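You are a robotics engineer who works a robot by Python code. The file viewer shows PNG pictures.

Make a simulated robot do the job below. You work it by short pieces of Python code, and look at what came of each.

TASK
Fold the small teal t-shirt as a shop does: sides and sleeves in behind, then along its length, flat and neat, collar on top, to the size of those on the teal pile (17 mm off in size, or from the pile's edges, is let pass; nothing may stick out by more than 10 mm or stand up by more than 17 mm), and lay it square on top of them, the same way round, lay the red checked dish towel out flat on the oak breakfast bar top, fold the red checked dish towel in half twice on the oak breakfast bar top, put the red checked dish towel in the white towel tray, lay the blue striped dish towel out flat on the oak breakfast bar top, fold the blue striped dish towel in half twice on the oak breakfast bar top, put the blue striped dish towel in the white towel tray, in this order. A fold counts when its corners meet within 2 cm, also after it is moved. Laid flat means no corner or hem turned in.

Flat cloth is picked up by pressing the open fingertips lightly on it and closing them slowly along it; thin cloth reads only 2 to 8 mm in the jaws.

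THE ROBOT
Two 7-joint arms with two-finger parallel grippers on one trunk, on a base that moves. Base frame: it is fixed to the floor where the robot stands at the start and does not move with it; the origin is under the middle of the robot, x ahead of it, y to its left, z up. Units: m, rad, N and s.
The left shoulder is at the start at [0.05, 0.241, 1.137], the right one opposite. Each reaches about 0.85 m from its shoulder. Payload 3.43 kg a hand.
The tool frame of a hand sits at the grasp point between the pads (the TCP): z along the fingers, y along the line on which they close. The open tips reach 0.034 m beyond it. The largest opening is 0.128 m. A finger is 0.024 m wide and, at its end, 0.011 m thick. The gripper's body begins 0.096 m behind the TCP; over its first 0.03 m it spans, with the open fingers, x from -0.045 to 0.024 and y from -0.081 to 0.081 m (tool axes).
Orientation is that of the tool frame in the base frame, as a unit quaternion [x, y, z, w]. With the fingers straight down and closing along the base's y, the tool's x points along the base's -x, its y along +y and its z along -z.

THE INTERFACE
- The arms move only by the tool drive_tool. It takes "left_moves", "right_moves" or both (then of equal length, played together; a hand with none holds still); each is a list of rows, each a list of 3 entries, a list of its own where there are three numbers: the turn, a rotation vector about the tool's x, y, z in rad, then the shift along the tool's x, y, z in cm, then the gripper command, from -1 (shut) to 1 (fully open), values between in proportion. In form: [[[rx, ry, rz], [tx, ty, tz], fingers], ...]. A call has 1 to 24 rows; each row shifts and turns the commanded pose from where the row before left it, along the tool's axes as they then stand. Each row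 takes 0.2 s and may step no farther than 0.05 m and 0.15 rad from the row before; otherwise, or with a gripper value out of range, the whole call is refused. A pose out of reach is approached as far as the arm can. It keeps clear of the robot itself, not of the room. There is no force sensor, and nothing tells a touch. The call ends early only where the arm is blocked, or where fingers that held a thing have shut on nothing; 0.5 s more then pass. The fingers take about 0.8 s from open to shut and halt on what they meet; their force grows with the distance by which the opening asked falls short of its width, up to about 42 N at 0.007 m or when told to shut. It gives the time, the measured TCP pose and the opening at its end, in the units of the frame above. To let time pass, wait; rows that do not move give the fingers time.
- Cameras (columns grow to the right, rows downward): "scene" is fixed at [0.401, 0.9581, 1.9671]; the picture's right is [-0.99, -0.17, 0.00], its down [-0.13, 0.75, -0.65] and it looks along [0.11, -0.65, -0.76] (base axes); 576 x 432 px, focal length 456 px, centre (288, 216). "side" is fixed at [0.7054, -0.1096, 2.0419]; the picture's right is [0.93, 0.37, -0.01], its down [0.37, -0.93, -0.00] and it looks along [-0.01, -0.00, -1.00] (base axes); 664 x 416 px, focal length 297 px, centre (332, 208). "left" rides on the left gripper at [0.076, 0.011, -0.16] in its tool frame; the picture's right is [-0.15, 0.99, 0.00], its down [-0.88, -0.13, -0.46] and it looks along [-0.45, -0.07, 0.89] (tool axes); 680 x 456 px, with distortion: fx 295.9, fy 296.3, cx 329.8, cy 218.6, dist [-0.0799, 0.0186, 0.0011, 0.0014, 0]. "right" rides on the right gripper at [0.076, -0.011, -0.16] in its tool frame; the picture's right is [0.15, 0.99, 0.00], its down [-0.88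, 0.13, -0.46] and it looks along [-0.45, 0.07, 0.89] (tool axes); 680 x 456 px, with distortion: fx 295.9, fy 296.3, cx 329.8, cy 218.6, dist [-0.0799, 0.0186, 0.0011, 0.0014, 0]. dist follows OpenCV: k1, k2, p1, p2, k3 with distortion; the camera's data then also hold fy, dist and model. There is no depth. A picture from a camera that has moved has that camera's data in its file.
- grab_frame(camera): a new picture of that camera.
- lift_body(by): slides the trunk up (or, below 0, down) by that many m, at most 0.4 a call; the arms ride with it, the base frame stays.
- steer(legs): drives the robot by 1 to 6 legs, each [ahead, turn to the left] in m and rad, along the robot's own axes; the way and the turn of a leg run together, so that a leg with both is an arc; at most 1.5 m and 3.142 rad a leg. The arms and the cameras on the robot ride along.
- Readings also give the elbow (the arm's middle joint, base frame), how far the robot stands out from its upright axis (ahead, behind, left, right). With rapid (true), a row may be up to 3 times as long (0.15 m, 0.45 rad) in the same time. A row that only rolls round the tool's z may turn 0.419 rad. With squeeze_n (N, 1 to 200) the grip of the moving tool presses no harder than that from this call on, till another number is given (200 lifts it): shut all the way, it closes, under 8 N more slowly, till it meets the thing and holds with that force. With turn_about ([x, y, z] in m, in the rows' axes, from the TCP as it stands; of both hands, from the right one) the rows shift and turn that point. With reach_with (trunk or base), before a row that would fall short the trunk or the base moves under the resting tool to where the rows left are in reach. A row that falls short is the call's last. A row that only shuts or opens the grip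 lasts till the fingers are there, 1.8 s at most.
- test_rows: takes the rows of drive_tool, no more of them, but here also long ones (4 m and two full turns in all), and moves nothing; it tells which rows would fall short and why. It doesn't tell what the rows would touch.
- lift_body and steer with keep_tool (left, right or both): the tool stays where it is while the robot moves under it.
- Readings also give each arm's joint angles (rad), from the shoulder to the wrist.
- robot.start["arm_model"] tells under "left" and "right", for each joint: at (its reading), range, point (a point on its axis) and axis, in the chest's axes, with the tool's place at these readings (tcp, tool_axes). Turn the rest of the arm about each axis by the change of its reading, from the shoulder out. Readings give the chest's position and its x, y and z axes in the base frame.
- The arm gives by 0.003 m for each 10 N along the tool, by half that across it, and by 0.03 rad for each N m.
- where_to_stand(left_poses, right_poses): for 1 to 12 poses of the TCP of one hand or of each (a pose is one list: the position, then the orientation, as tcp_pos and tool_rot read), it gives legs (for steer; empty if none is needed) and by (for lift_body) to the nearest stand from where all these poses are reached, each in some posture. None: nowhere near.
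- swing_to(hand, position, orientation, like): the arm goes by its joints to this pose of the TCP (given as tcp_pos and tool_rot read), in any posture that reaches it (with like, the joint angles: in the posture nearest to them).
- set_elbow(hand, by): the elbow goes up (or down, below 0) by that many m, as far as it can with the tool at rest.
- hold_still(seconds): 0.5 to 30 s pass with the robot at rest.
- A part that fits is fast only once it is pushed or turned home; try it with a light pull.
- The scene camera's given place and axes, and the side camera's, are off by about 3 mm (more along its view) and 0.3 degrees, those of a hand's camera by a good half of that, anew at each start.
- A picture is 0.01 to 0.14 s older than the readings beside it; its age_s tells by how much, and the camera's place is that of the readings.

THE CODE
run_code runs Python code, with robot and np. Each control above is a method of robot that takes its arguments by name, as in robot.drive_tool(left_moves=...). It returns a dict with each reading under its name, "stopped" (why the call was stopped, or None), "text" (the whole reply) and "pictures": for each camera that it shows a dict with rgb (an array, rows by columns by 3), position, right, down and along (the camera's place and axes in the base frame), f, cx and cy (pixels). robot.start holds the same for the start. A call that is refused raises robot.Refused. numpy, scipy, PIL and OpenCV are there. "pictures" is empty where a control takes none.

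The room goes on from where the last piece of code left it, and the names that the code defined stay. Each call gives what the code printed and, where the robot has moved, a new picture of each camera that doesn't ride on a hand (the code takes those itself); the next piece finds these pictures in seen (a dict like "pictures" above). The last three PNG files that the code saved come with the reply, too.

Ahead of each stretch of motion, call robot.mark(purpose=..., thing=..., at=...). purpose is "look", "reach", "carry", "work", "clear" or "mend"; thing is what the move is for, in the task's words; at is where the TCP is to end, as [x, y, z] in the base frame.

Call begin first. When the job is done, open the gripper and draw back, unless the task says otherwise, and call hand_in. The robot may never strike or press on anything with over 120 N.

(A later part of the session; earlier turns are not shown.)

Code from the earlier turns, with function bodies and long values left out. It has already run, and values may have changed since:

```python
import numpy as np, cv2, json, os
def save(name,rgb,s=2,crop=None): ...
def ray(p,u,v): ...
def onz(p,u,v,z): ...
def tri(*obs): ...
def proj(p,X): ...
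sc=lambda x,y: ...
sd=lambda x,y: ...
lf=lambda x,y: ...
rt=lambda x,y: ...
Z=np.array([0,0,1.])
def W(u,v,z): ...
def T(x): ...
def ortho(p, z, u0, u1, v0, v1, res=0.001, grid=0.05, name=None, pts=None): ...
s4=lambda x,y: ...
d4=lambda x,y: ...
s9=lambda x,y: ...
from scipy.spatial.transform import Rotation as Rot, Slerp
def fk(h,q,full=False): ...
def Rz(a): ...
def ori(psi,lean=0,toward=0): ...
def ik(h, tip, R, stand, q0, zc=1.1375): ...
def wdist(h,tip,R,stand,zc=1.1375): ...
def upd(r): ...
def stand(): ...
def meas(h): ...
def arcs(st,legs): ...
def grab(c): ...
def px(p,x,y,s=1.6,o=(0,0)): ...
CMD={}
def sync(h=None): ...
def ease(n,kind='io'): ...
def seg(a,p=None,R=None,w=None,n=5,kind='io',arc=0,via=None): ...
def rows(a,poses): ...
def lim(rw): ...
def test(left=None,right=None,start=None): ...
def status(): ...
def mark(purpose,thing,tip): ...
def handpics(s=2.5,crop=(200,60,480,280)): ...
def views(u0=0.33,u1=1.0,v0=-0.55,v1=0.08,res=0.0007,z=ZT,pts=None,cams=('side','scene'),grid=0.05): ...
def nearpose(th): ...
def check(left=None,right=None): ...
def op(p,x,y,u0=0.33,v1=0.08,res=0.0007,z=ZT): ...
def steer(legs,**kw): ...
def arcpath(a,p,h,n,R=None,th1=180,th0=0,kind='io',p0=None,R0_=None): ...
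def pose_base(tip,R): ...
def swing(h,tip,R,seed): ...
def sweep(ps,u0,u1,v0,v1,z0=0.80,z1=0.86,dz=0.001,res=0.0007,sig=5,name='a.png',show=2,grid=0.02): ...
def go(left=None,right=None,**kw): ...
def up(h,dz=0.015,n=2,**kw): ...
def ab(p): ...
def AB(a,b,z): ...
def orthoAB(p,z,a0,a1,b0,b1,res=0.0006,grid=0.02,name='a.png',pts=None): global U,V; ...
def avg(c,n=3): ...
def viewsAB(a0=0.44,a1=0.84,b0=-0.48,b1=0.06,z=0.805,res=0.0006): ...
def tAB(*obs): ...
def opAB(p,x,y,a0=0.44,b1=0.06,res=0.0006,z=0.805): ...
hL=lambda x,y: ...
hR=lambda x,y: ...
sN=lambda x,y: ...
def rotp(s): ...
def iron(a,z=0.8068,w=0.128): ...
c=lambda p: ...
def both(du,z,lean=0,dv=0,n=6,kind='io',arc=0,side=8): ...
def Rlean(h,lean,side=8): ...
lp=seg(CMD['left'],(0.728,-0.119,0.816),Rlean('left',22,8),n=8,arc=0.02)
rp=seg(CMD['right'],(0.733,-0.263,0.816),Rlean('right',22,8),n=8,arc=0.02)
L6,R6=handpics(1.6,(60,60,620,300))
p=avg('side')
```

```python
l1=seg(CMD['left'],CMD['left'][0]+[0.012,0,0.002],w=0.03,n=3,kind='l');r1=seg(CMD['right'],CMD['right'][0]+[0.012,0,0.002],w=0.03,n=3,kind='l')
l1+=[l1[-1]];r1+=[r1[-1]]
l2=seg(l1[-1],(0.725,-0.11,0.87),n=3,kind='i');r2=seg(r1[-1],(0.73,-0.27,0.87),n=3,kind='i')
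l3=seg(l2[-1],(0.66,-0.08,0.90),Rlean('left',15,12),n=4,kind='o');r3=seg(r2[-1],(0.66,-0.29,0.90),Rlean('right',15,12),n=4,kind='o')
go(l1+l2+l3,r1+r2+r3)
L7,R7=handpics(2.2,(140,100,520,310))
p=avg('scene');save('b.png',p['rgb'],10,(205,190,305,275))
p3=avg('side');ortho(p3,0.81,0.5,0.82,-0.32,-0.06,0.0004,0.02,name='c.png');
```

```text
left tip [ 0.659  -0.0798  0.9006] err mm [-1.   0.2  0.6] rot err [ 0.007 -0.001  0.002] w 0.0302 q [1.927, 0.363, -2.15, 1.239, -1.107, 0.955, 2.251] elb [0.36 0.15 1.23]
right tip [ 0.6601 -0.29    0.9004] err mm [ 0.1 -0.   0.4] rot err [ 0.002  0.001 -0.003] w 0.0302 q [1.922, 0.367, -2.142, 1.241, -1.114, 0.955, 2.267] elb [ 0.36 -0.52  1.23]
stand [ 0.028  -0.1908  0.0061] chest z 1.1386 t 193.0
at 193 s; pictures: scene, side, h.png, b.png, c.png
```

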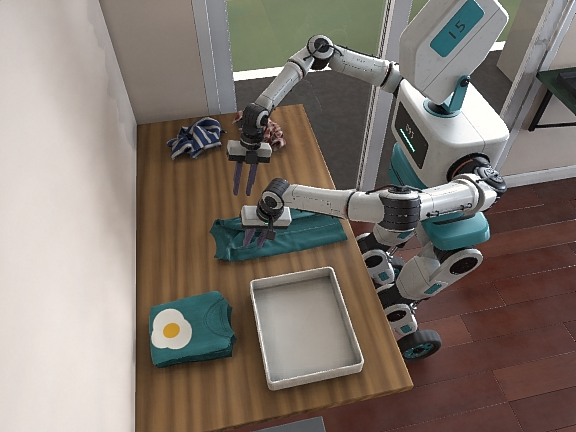

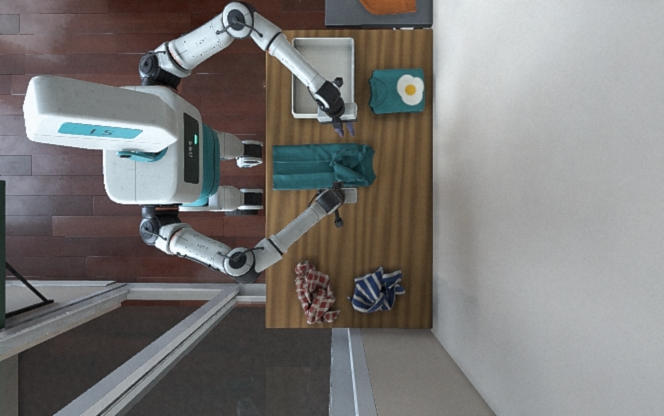

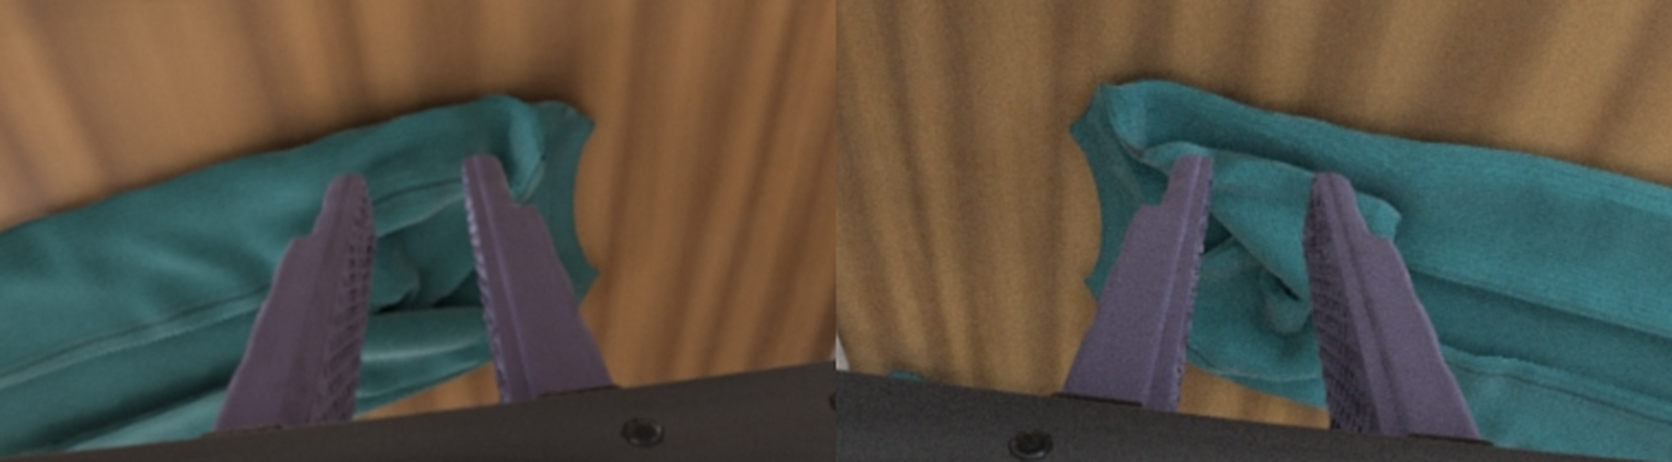

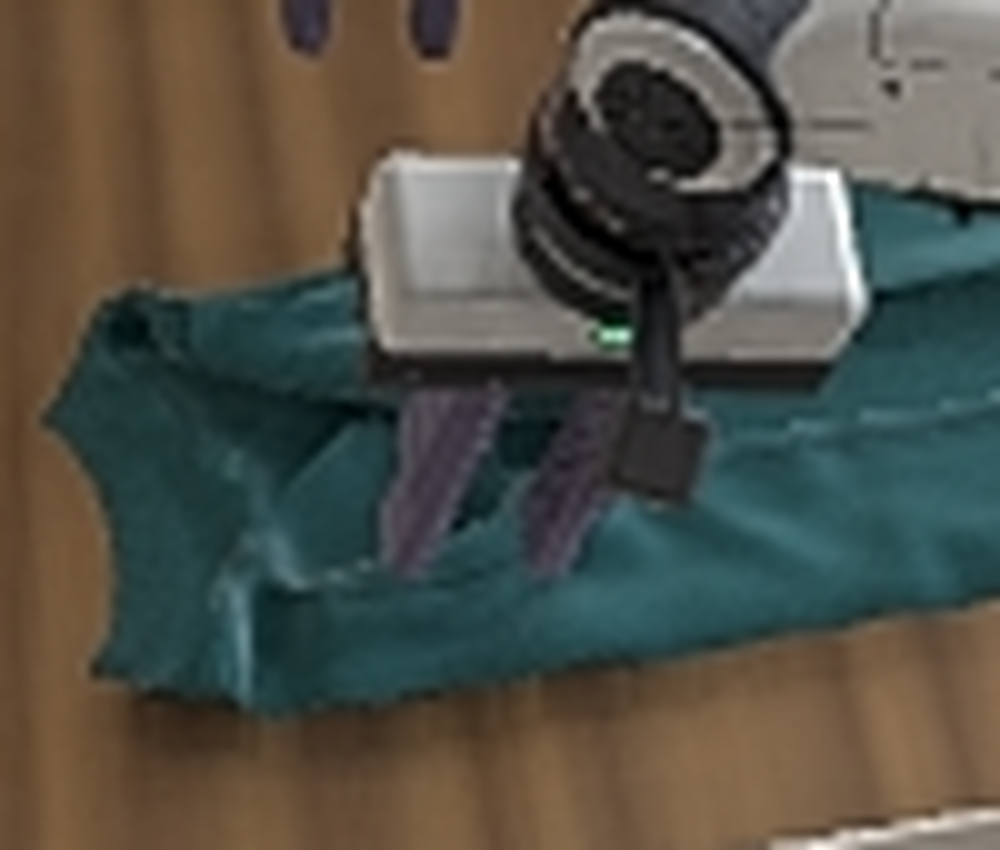

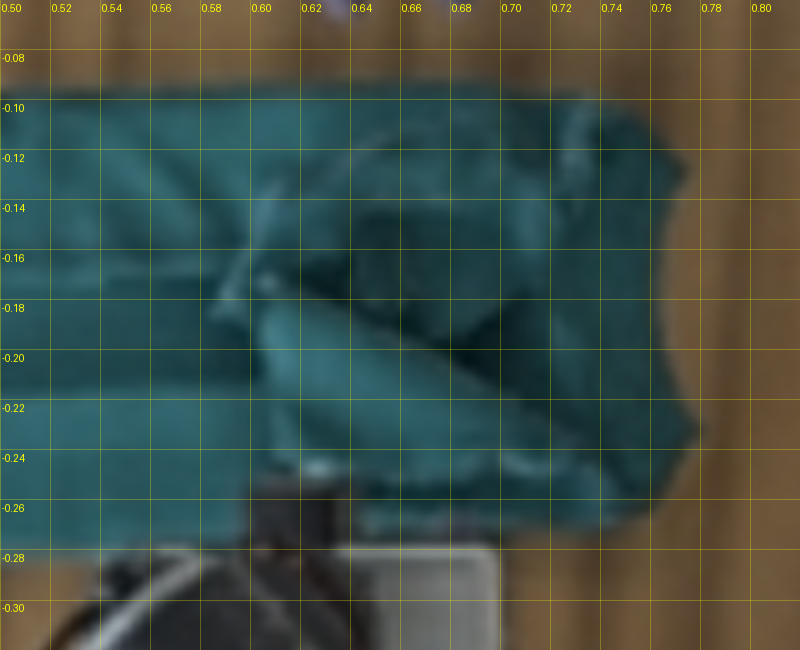

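```python
save('b.png',R7['rgb'],7,(235,120,435,300))
save('c.png',L7['rgb'],7,(220,125,430,305))
Hf=sweep([L7,R7,p3],0.55,0.79,-0.29,-0.08,0.798,0.858,res=0.0008,sig=4,show=2.4)
```

```text
at 193 s; pictures: b.png, c.png, a.png
```

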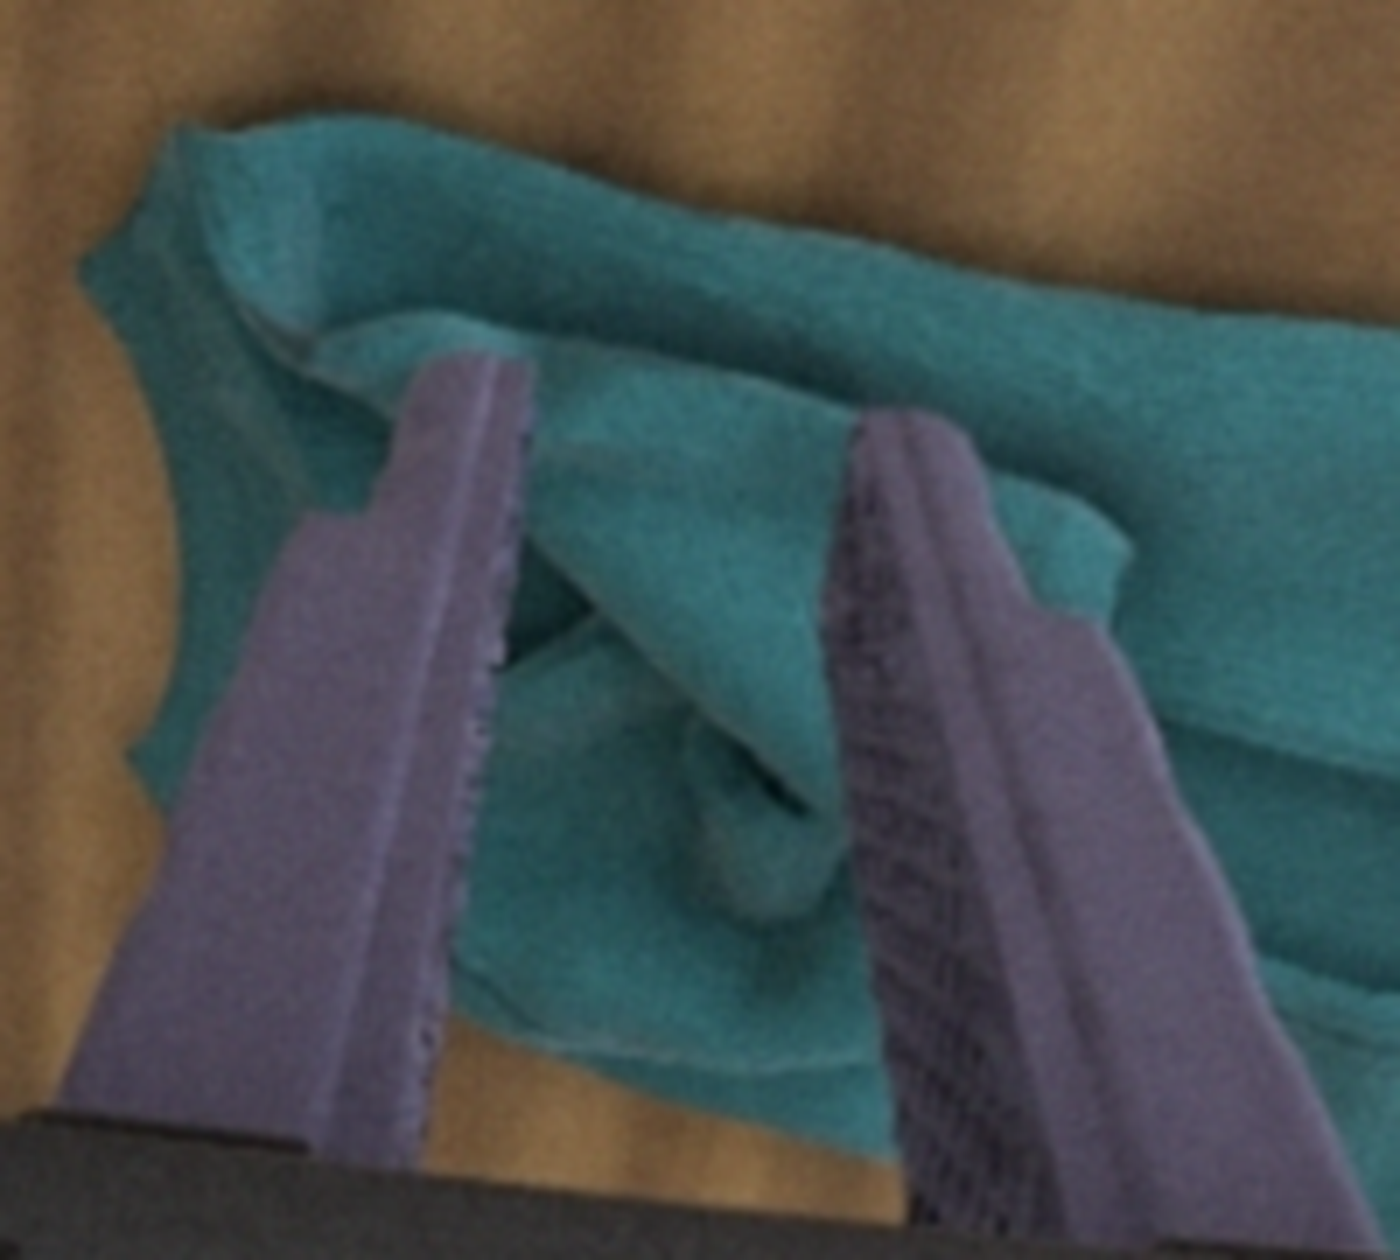

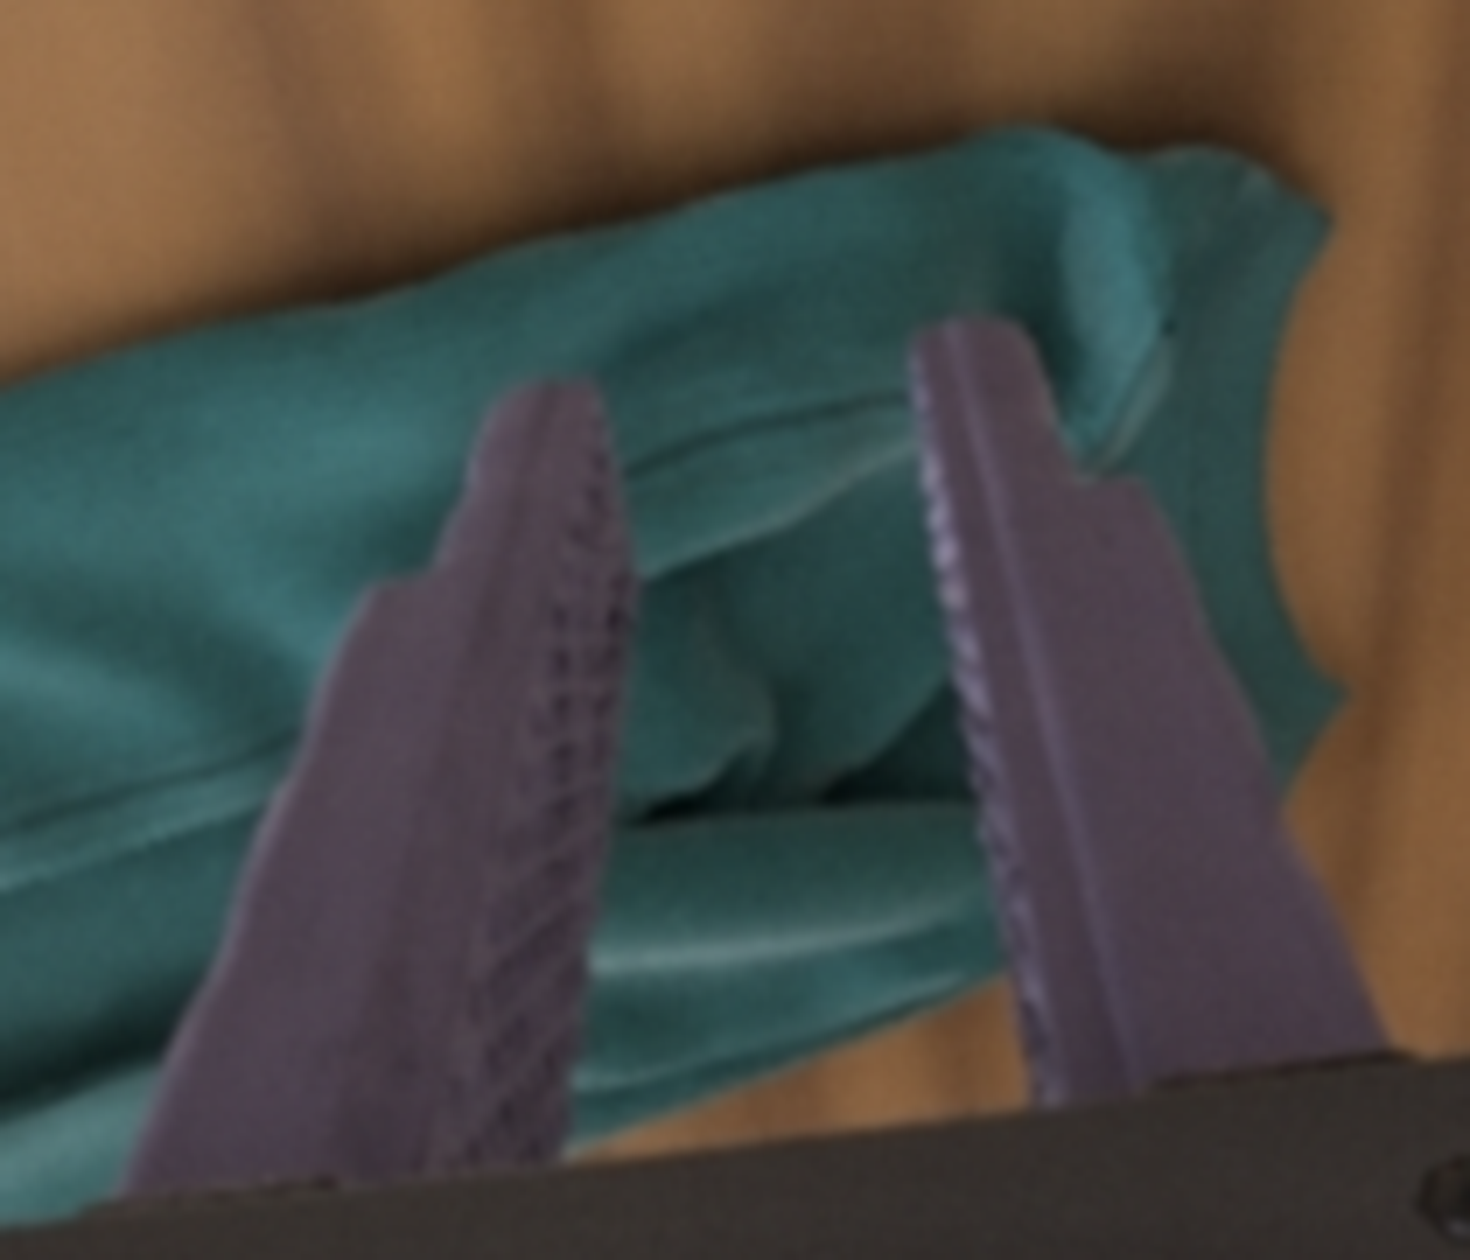

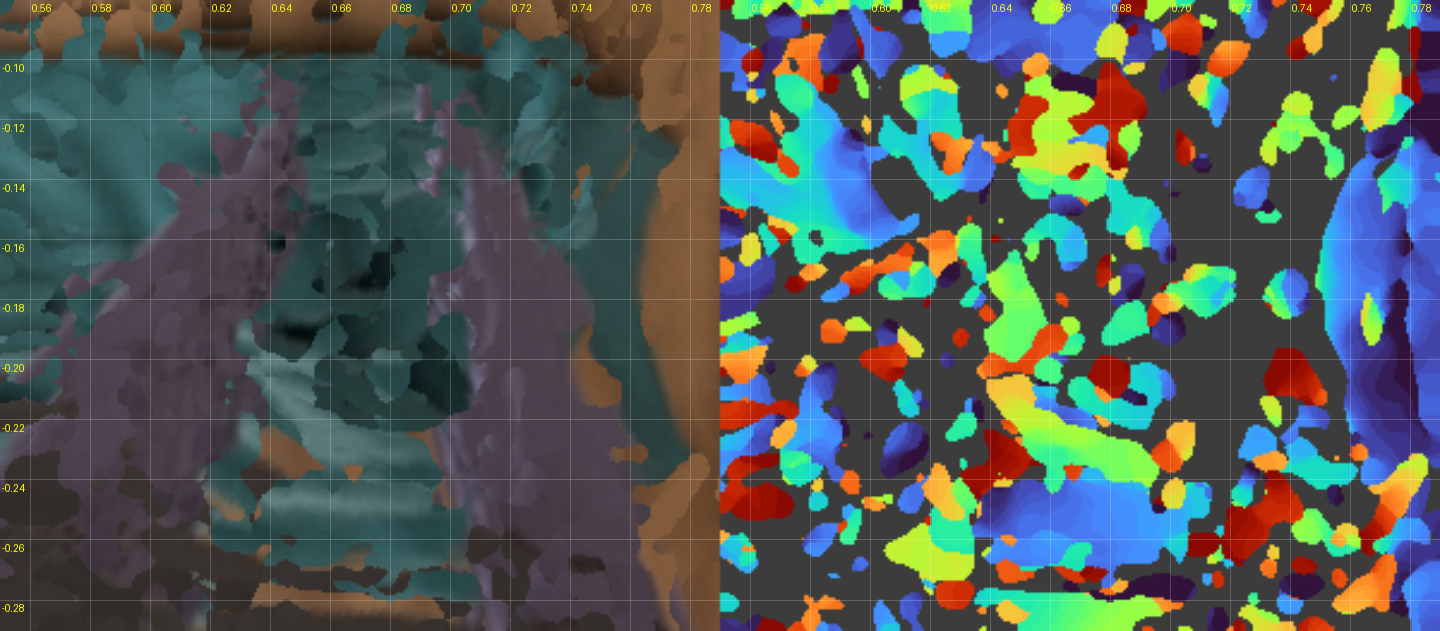

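```python
mark('mend','small teal t-shirt',(0.662,-0.15,0.81))
Rl=Rot.from_rotvec([np.radians(-2.5),0,0]).as_matrix()@ori(170,14,-10)
print(Rl[:,1],Rl[:,2])
yv=Rl[:,1]*np.sign(Rl[1,1])   # closing axis toward +v
p0=np.array([0.672,-0.113,0.8075])
l1=seg(CMD['left'],p0+Z*0.04,Rl,w=0.014,n=12,kind='l')
l2=seg(l1[-1],p0,n=4,kind='o')
r1=seg(CMD['right'],(0.63,-0.33,0.88),ori(180,14,0),w=0.014,n=16)
go(l1+l2,r1)
La=grab('left')
l3=seg(CMD['left'],p0-yv*0.032,w=0.078,n=7,kind='l');l3+=[l3[-1]]
go(l3)
Lb=grab('left');Rb=grab('right')
save('h.png',np.hstack([La['rgb'][40:300,150:520],Lb['rgb'][40:300,150:520]]),2.2)
save('a.png',Rb['rgb'][:300],2)
```

```text
[-0.1736 -0.9839  0.043 ] [ 0.2382 -0.0843 -0.9675]
left tip [ 0.6714 -0.1125  0.8086] err mm [-0.6  0.5  1.1] rot err [ 0.002  0.004 -0.002] w 0.0143 q [1.679, 0.166, -2.068, 0.998, -1.318, 1.007, 0.616] elb [0.38 0.09 1.16]
right tip [ 0.6296 -0.3292  0.8797] err mm [-0.4  0.8 -0.3] rot err [-0.    -0.001 -0.002] w 0.0133 q [1.922, 0.391, -2.122, 1.381, -1.358, 1.094, 0.92] elb [ 0.36 -0.53  1.23]
stand [ 0.028  -0.1908  0.0061] chest z 1.1372 t 197.6
left tip [ 0.6662 -0.1442  0.8091] err mm [-0.2  0.3  0.2] rot err [ 0.002 -0.002  0.001] w 0.0783 q [1.676, 0.098, -2.065, 0.976, -1.326, 1.014, 0.67] elb [0.39 0.07 1.16]
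right tip [ 0.6297 -0.3294  0.8797] err mm [-0.3  0.6 -0.3] rot err [-0.    -0.001 -0.002] w 0.0133 q [1.922, 0.391, -2.122, 1.382, -1.36, 1.094, 0.92] elb [ 0.36 -0.53  1.23]
stand [ 0.028  -0.1908  0.0061] chest z 1.1372 t 199.4
at 200 s; pictures: scene, side, h.png, a.png
```

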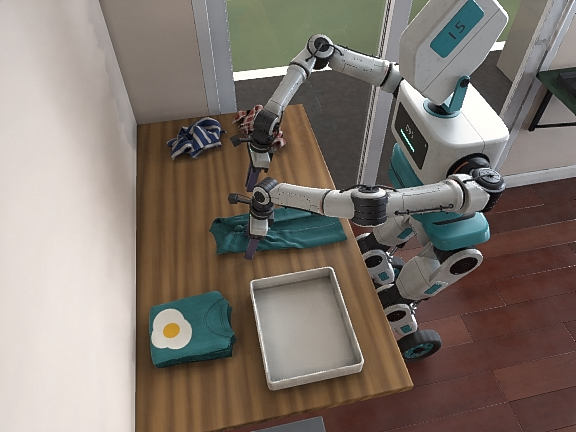

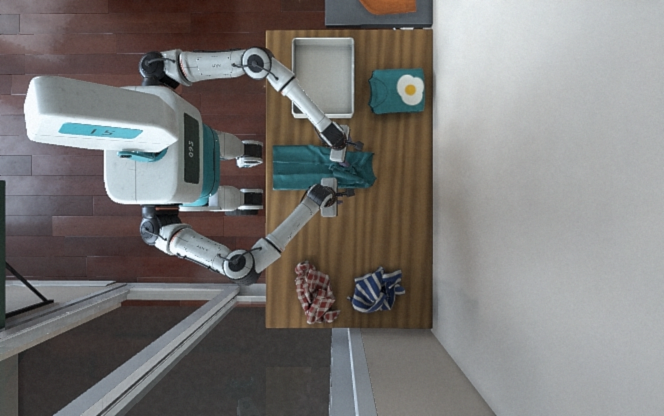

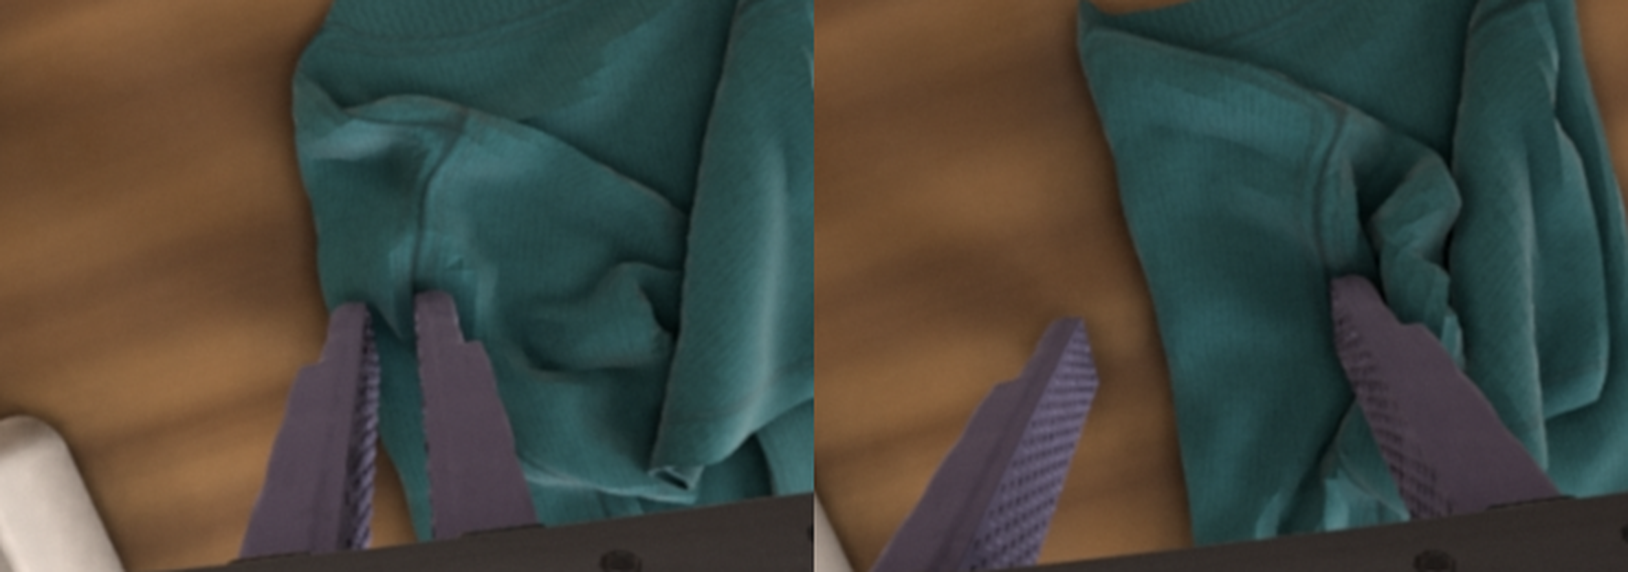

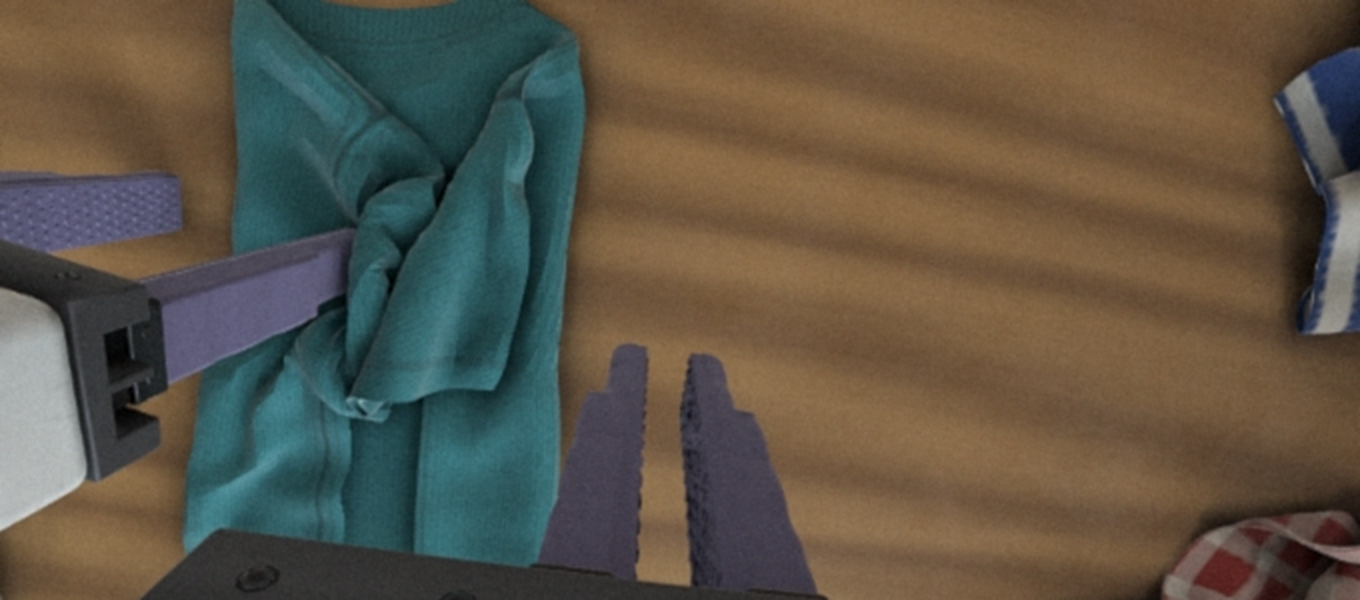

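```python
Rr=Rot.from_rotvec([np.radians(16),0,0]).as_matrix()@ori(180,12,0);print(Rr[:,2])
r1=seg(CMD['right'],(0.575,-0.268,0.845),Rr,w=0.0,n=6)
r2=seg(r1[-1],(0.575,-0.264,0.8075),n=4,kind='o')
go(right=r1+r2)
l3=seg(CMD['left'],CMD['left'][0]+yv*np.array([1,1,0])*0.058,n=8)
go(l3)
Lb=grab('left');Rb=grab('right')
save('h.png',np.hstack([Lb['rgb'][0:300,150:600],Rb['rgb'][0:300,60:510]]),1.9)
p3=avg('side');ortho(p3,0.81,0.3,0.85,-0.34,-0.04,0.0006,0.02,name='c.png');
```

```text
[ 0.2079  0.2696 -0.9403]
left tip [ 0.666  -0.1445  0.8095] err mm [-0.5 -0.   0.6] rot err [-0.    -0.002  0.001] w 0.0783 q [1.676, 0.096, -2.063, 0.974, -1.326, 1.014, 0.67] elb [0.39 0.07 1.16]
right tip [ 0.5745 -0.2635  0.8089] err mm [-0.5  0.5  1.4] rot err [-0.003 -0.    -0.003] w 0.0 q [1.789, 0.48, -2.124, 1.59, -1.417, 0.782, 1.077] elb [ 0.36 -0.56  1.19]
stand [ 0.028  -0.1908  0.0061] chest z 1.1374 t 202.0
left tip [ 0.6767 -0.0885  0.8094] err mm [ 0.2 -1.   0.5] rot err [-0.    -0.002  0.001] w 0.0783 q [1.677, 0.218, -2.059, 1.011, -1.328, 1.005, 0.579] elb [0.38 0.1  1.16]
right tip [ 0.5744 -0.2635  0.8089] err mm [-0.6  0.5  1.4] rot err [-0.005  0.002 -0.003] w 0.0 q [1.789, 0.48, -2.124, 1.59, -1.417, 0.784, 1.077] elb [ 0.36 -0.56  1.19]
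stand [ 0.028  -0.1908  0.0061] chest z 1.1373 t 204.6
at 205 s; pictures: scene, side, h.png, c.png
```

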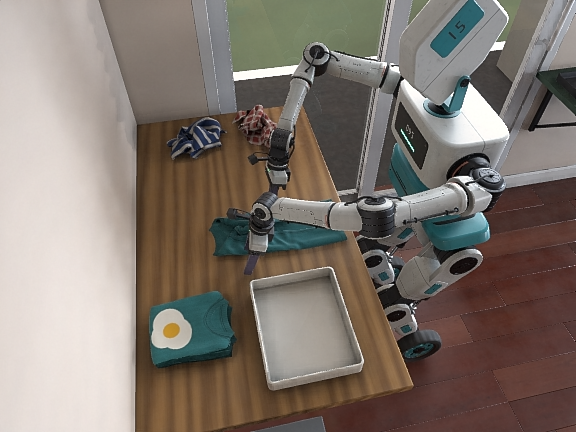

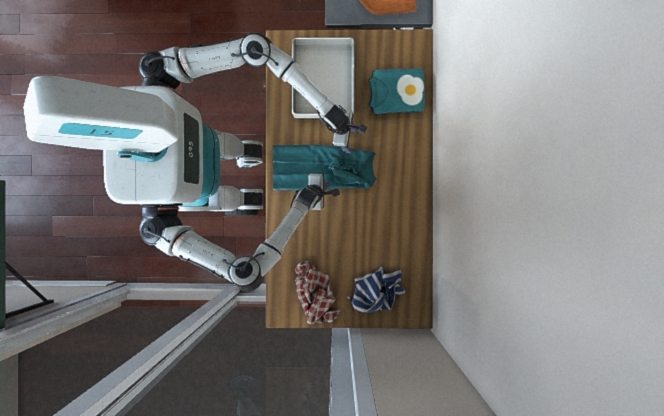

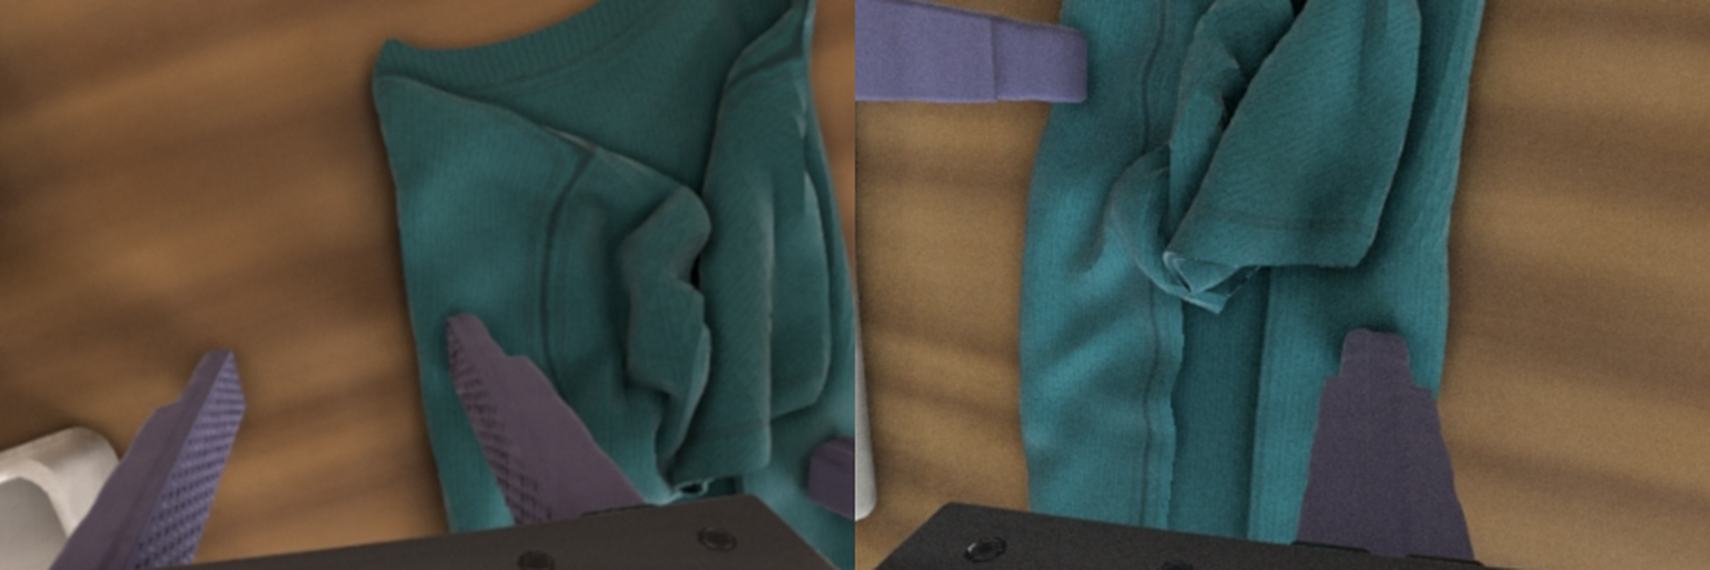

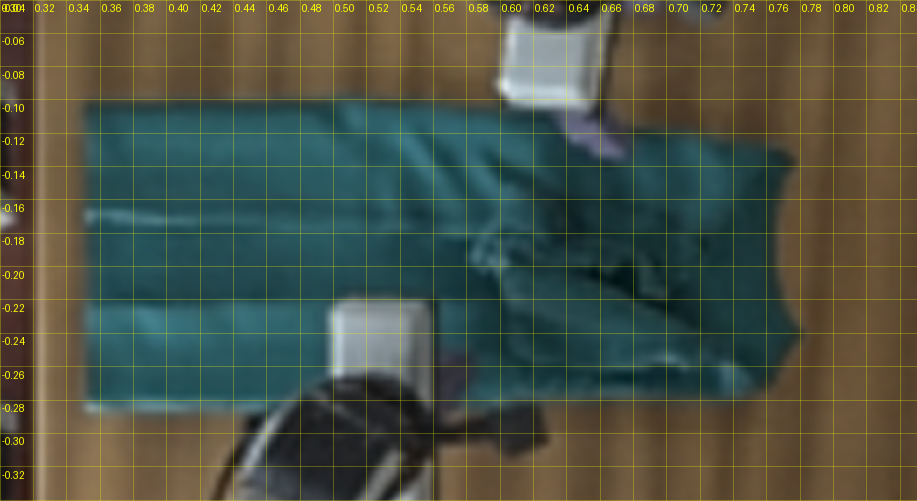

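```python
def tT(*obs):
    x,e=tri(*obs);return T(x).round(4),e
hl=lambda x,y:px(Lb,x,y,1.9,(150,0));hr=lambda x,y:px(Rb,x-855,y,1.9,(60,0))
print('far tip',tT(hl(822,400),hr(1365,262)))
print('far tip alt',tT(hl(768,465),hr(1365,262)))
print('low corner',tT(hl(678,478),hr(1168,255)))
save('a.png',Rb['rgb'],5,(160,0,400,200))
save('b.png',Lb['rgb'],4,(340,0,620,280))
p2=avg('scene');save('c.png',p2['rgb'],12,(205,195,305,270))
```

```text
far tip (array([ 0.6085, -0.2588,  0.8166]), [0.0012, 0.0012])
far tip alt (array([ 0.5963, -0.248 ,  0.8052]), [0.0156, 0.0156])
low corner (array([ 0.6023, -0.1909,  0.8295]), [0.0005, 0.0005])
at 205 s; pictures: a.png, b.png, c.png
```

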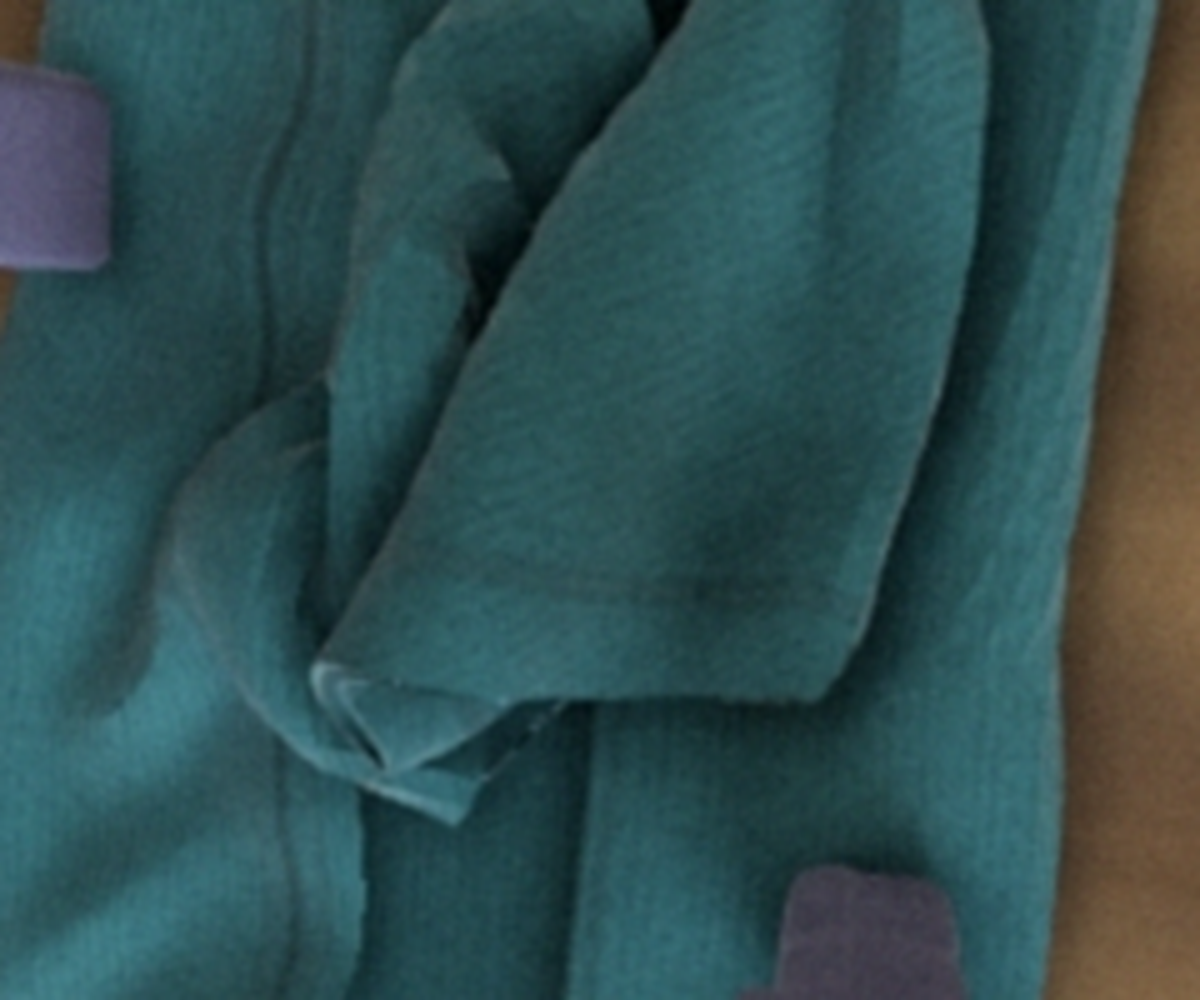

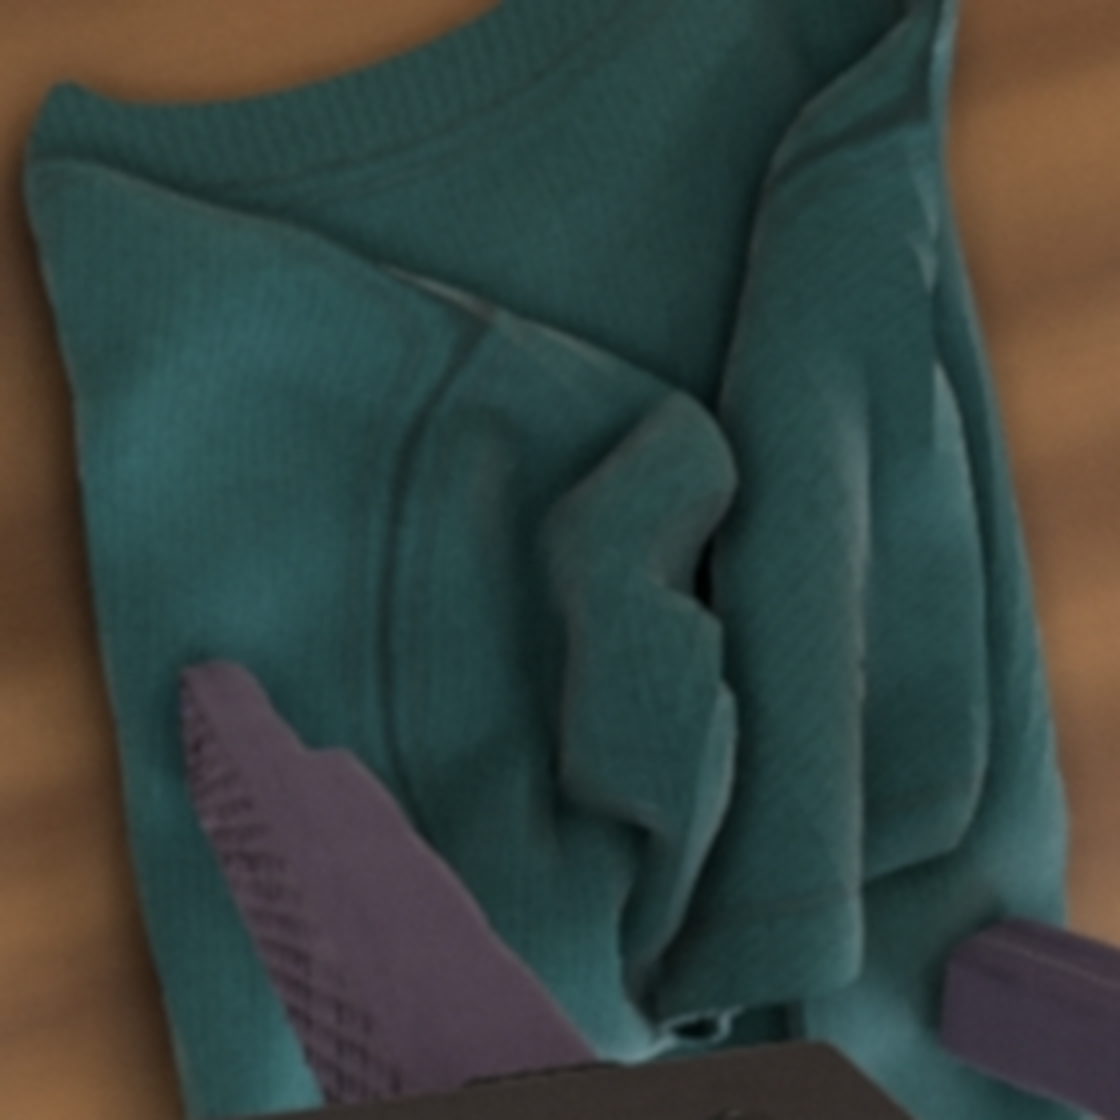

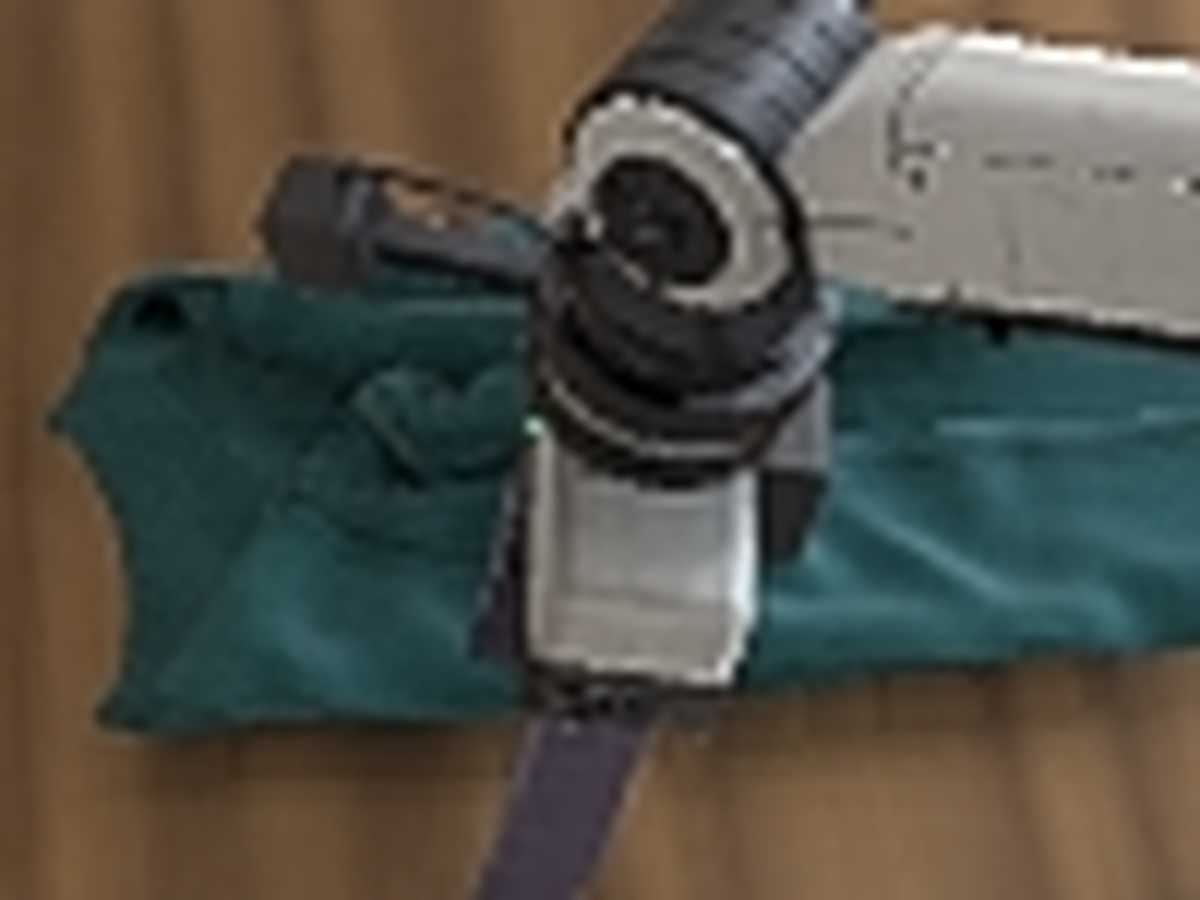

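```python
mark('mend','small teal t-shirt',(0.62,-0.252,0.81))
l0=up('left',0.03,2);l1=seg(l0[-1],(0.655,-0.045,0.89),ori(180,14,-20),w=0.04,n=5,kind='o')
r0=up('right',0.04,3);r1=seg(r0[-1],(0.621,-0.2515,0.845),ori(127),w=0.042,n=8,kind='l',arc=0.005)
r2=seg(r1[-1],(0.621,-0.2515,0.810),n=4,kind='o')
go(l0+l1,r0+r1+r2)
Ra=grab('right')
d=np.array([0.8,0.6,0])
r3=seg(CMD['right'],CMD['right'][0]+d*0.012,w=0,n=8,kind='l');r3+=[r3[-1]]
go(right=r3)
Rb=grab('right');Lb=grab('left')
save('h.png',np.hstack([Ra['rgb'][40:300,180:500],Rb['rgb'][40:300,180:500]]),2.4)
save('a.png',Lb['rgb'][:300],2)
```

```text
left tip [ 0.6543 -0.0454  0.89  ] err mm [-0.7 -0.4 -0. ] rot err [ 0.005 -0.    -0.003] w 0.0405 q [1.876, 0.382, -2.07, 1.222, -1.264, 1.103, 0.744] elb [0.36 0.15 1.22]
right tip [ 0.6202 -0.2509  0.8104] err mm [-0.8  0.6  0.4] rot err [ 0.003 -0.002 -0.001] w 0.042 q [1.689, 0.045, -2.114, 0.852, -1.108, 1.257, 1.63] elb [ 0.39 -0.42  1.16]
stand [ 0.028  -0.1907  0.0061] chest z 1.1373 t 207.9
left tip [ 0.6542 -0.0453  0.8901] err mm [-0.8 -0.3  0.1] rot err [ 0.005 -0.    -0.003] w 0.0405 q [1.876, 0.382, -2.07, 1.222, -1.264, 1.103, 0.744] elb [0.36 0.15 1.22]
right tip [ 0.6298 -0.2438  0.8107] err mm [-0.8  0.5  0.7] rot err [-0.001 -0.002 -0.001] w 0.0032 q [1.658, -0.012, -2.105, 0.731, -1.101, 1.292, 1.585] elb [ 0.39 -0.41  1.15]
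stand [ 0.028  -0.1908  0.0061] chest z 1.1372 t 210.0
at 210 s; pictures: scene, side, h.png, a.png
```

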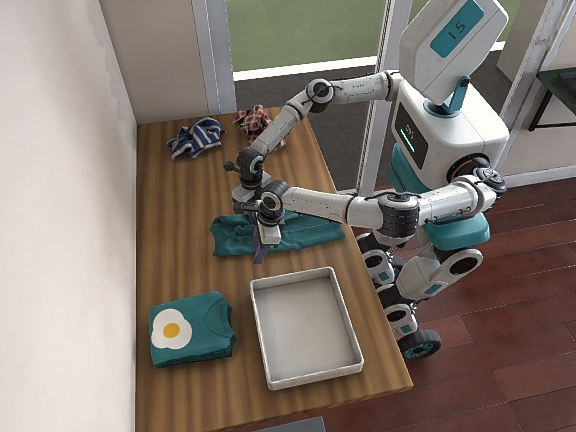

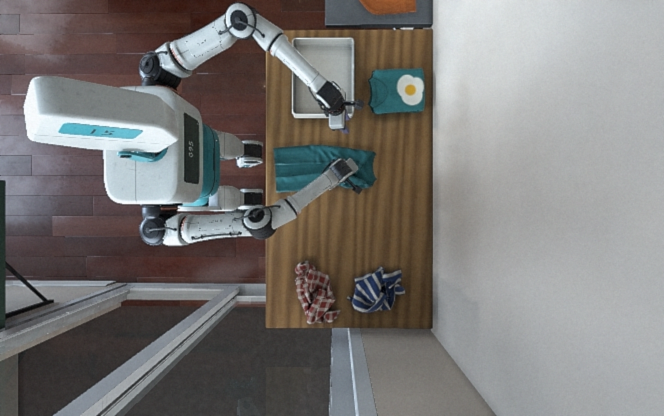

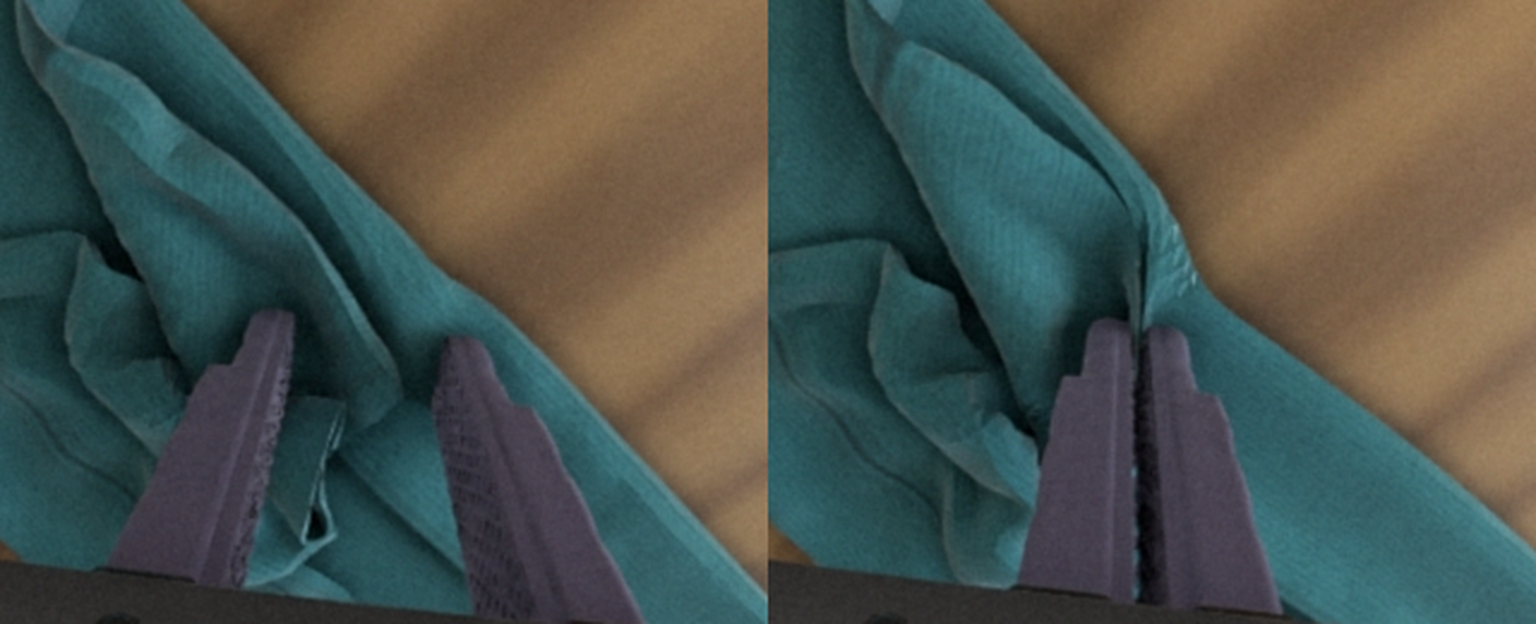

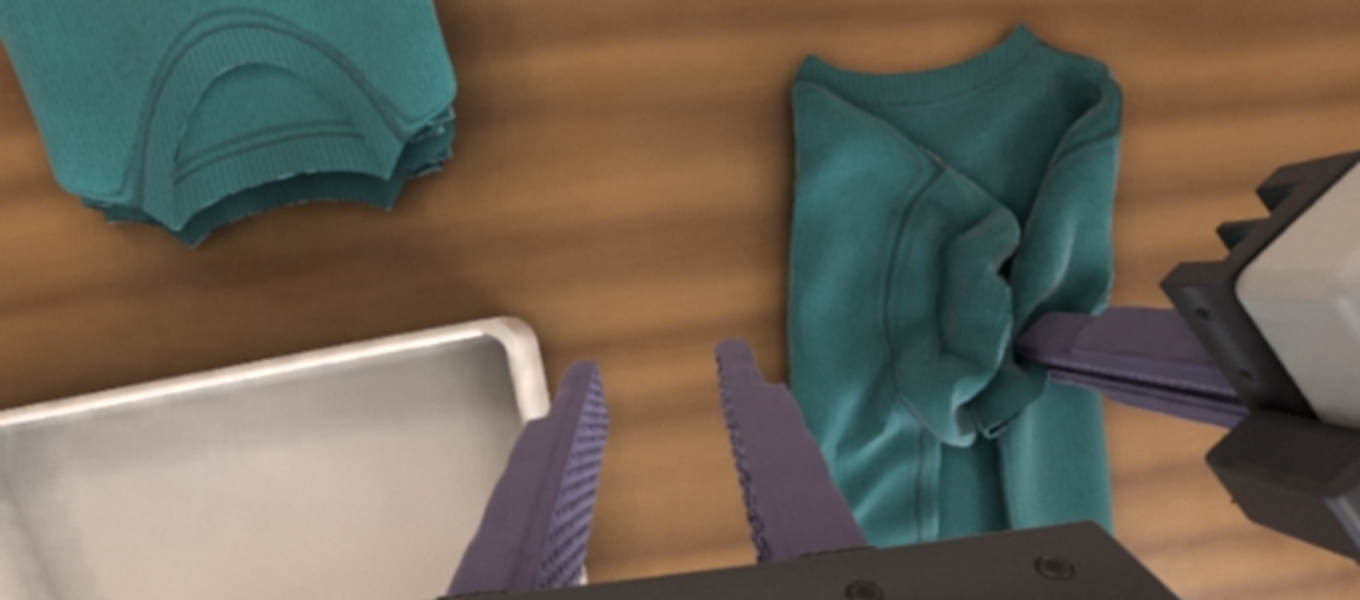

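```python
go(right=seg(CMD['right'],(0.625,-0.265,0.85),ori(135,5,0),n=5))
Rb=grab('right');Lb=grab('left')
save('h.png',Rb['rgb'][20:300,160:520],3)
save('a.png',Lb['rgb'][:300,330:680],3.5)
```

```text
left tip [ 0.6543 -0.0453  0.8899] err mm [-0.7 -0.3 -0.1] rot err [ 0.005 -0.    -0.003] w 0.0405 q [1.874, 0.382, -2.07, 1.222, -1.265, 1.1, 0.744] elb [0.36 0.15 1.22]
right tip [ 0.624  -0.2644  0.8503] err mm [-1.   0.6  0.3] rot err [-0.004 -0.002 -0.001] w 0.0032 q [1.817, 0.133, -2.14, 1.054, -1.14, 1.194, 1.583] elb [ 0.38 -0.45  1.2 ]
stand [ 0.028  -0.1908  0.0061] chest z 1.1385 t 211.4
at 212 s; pictures: scene, side, h.png, a.png
```

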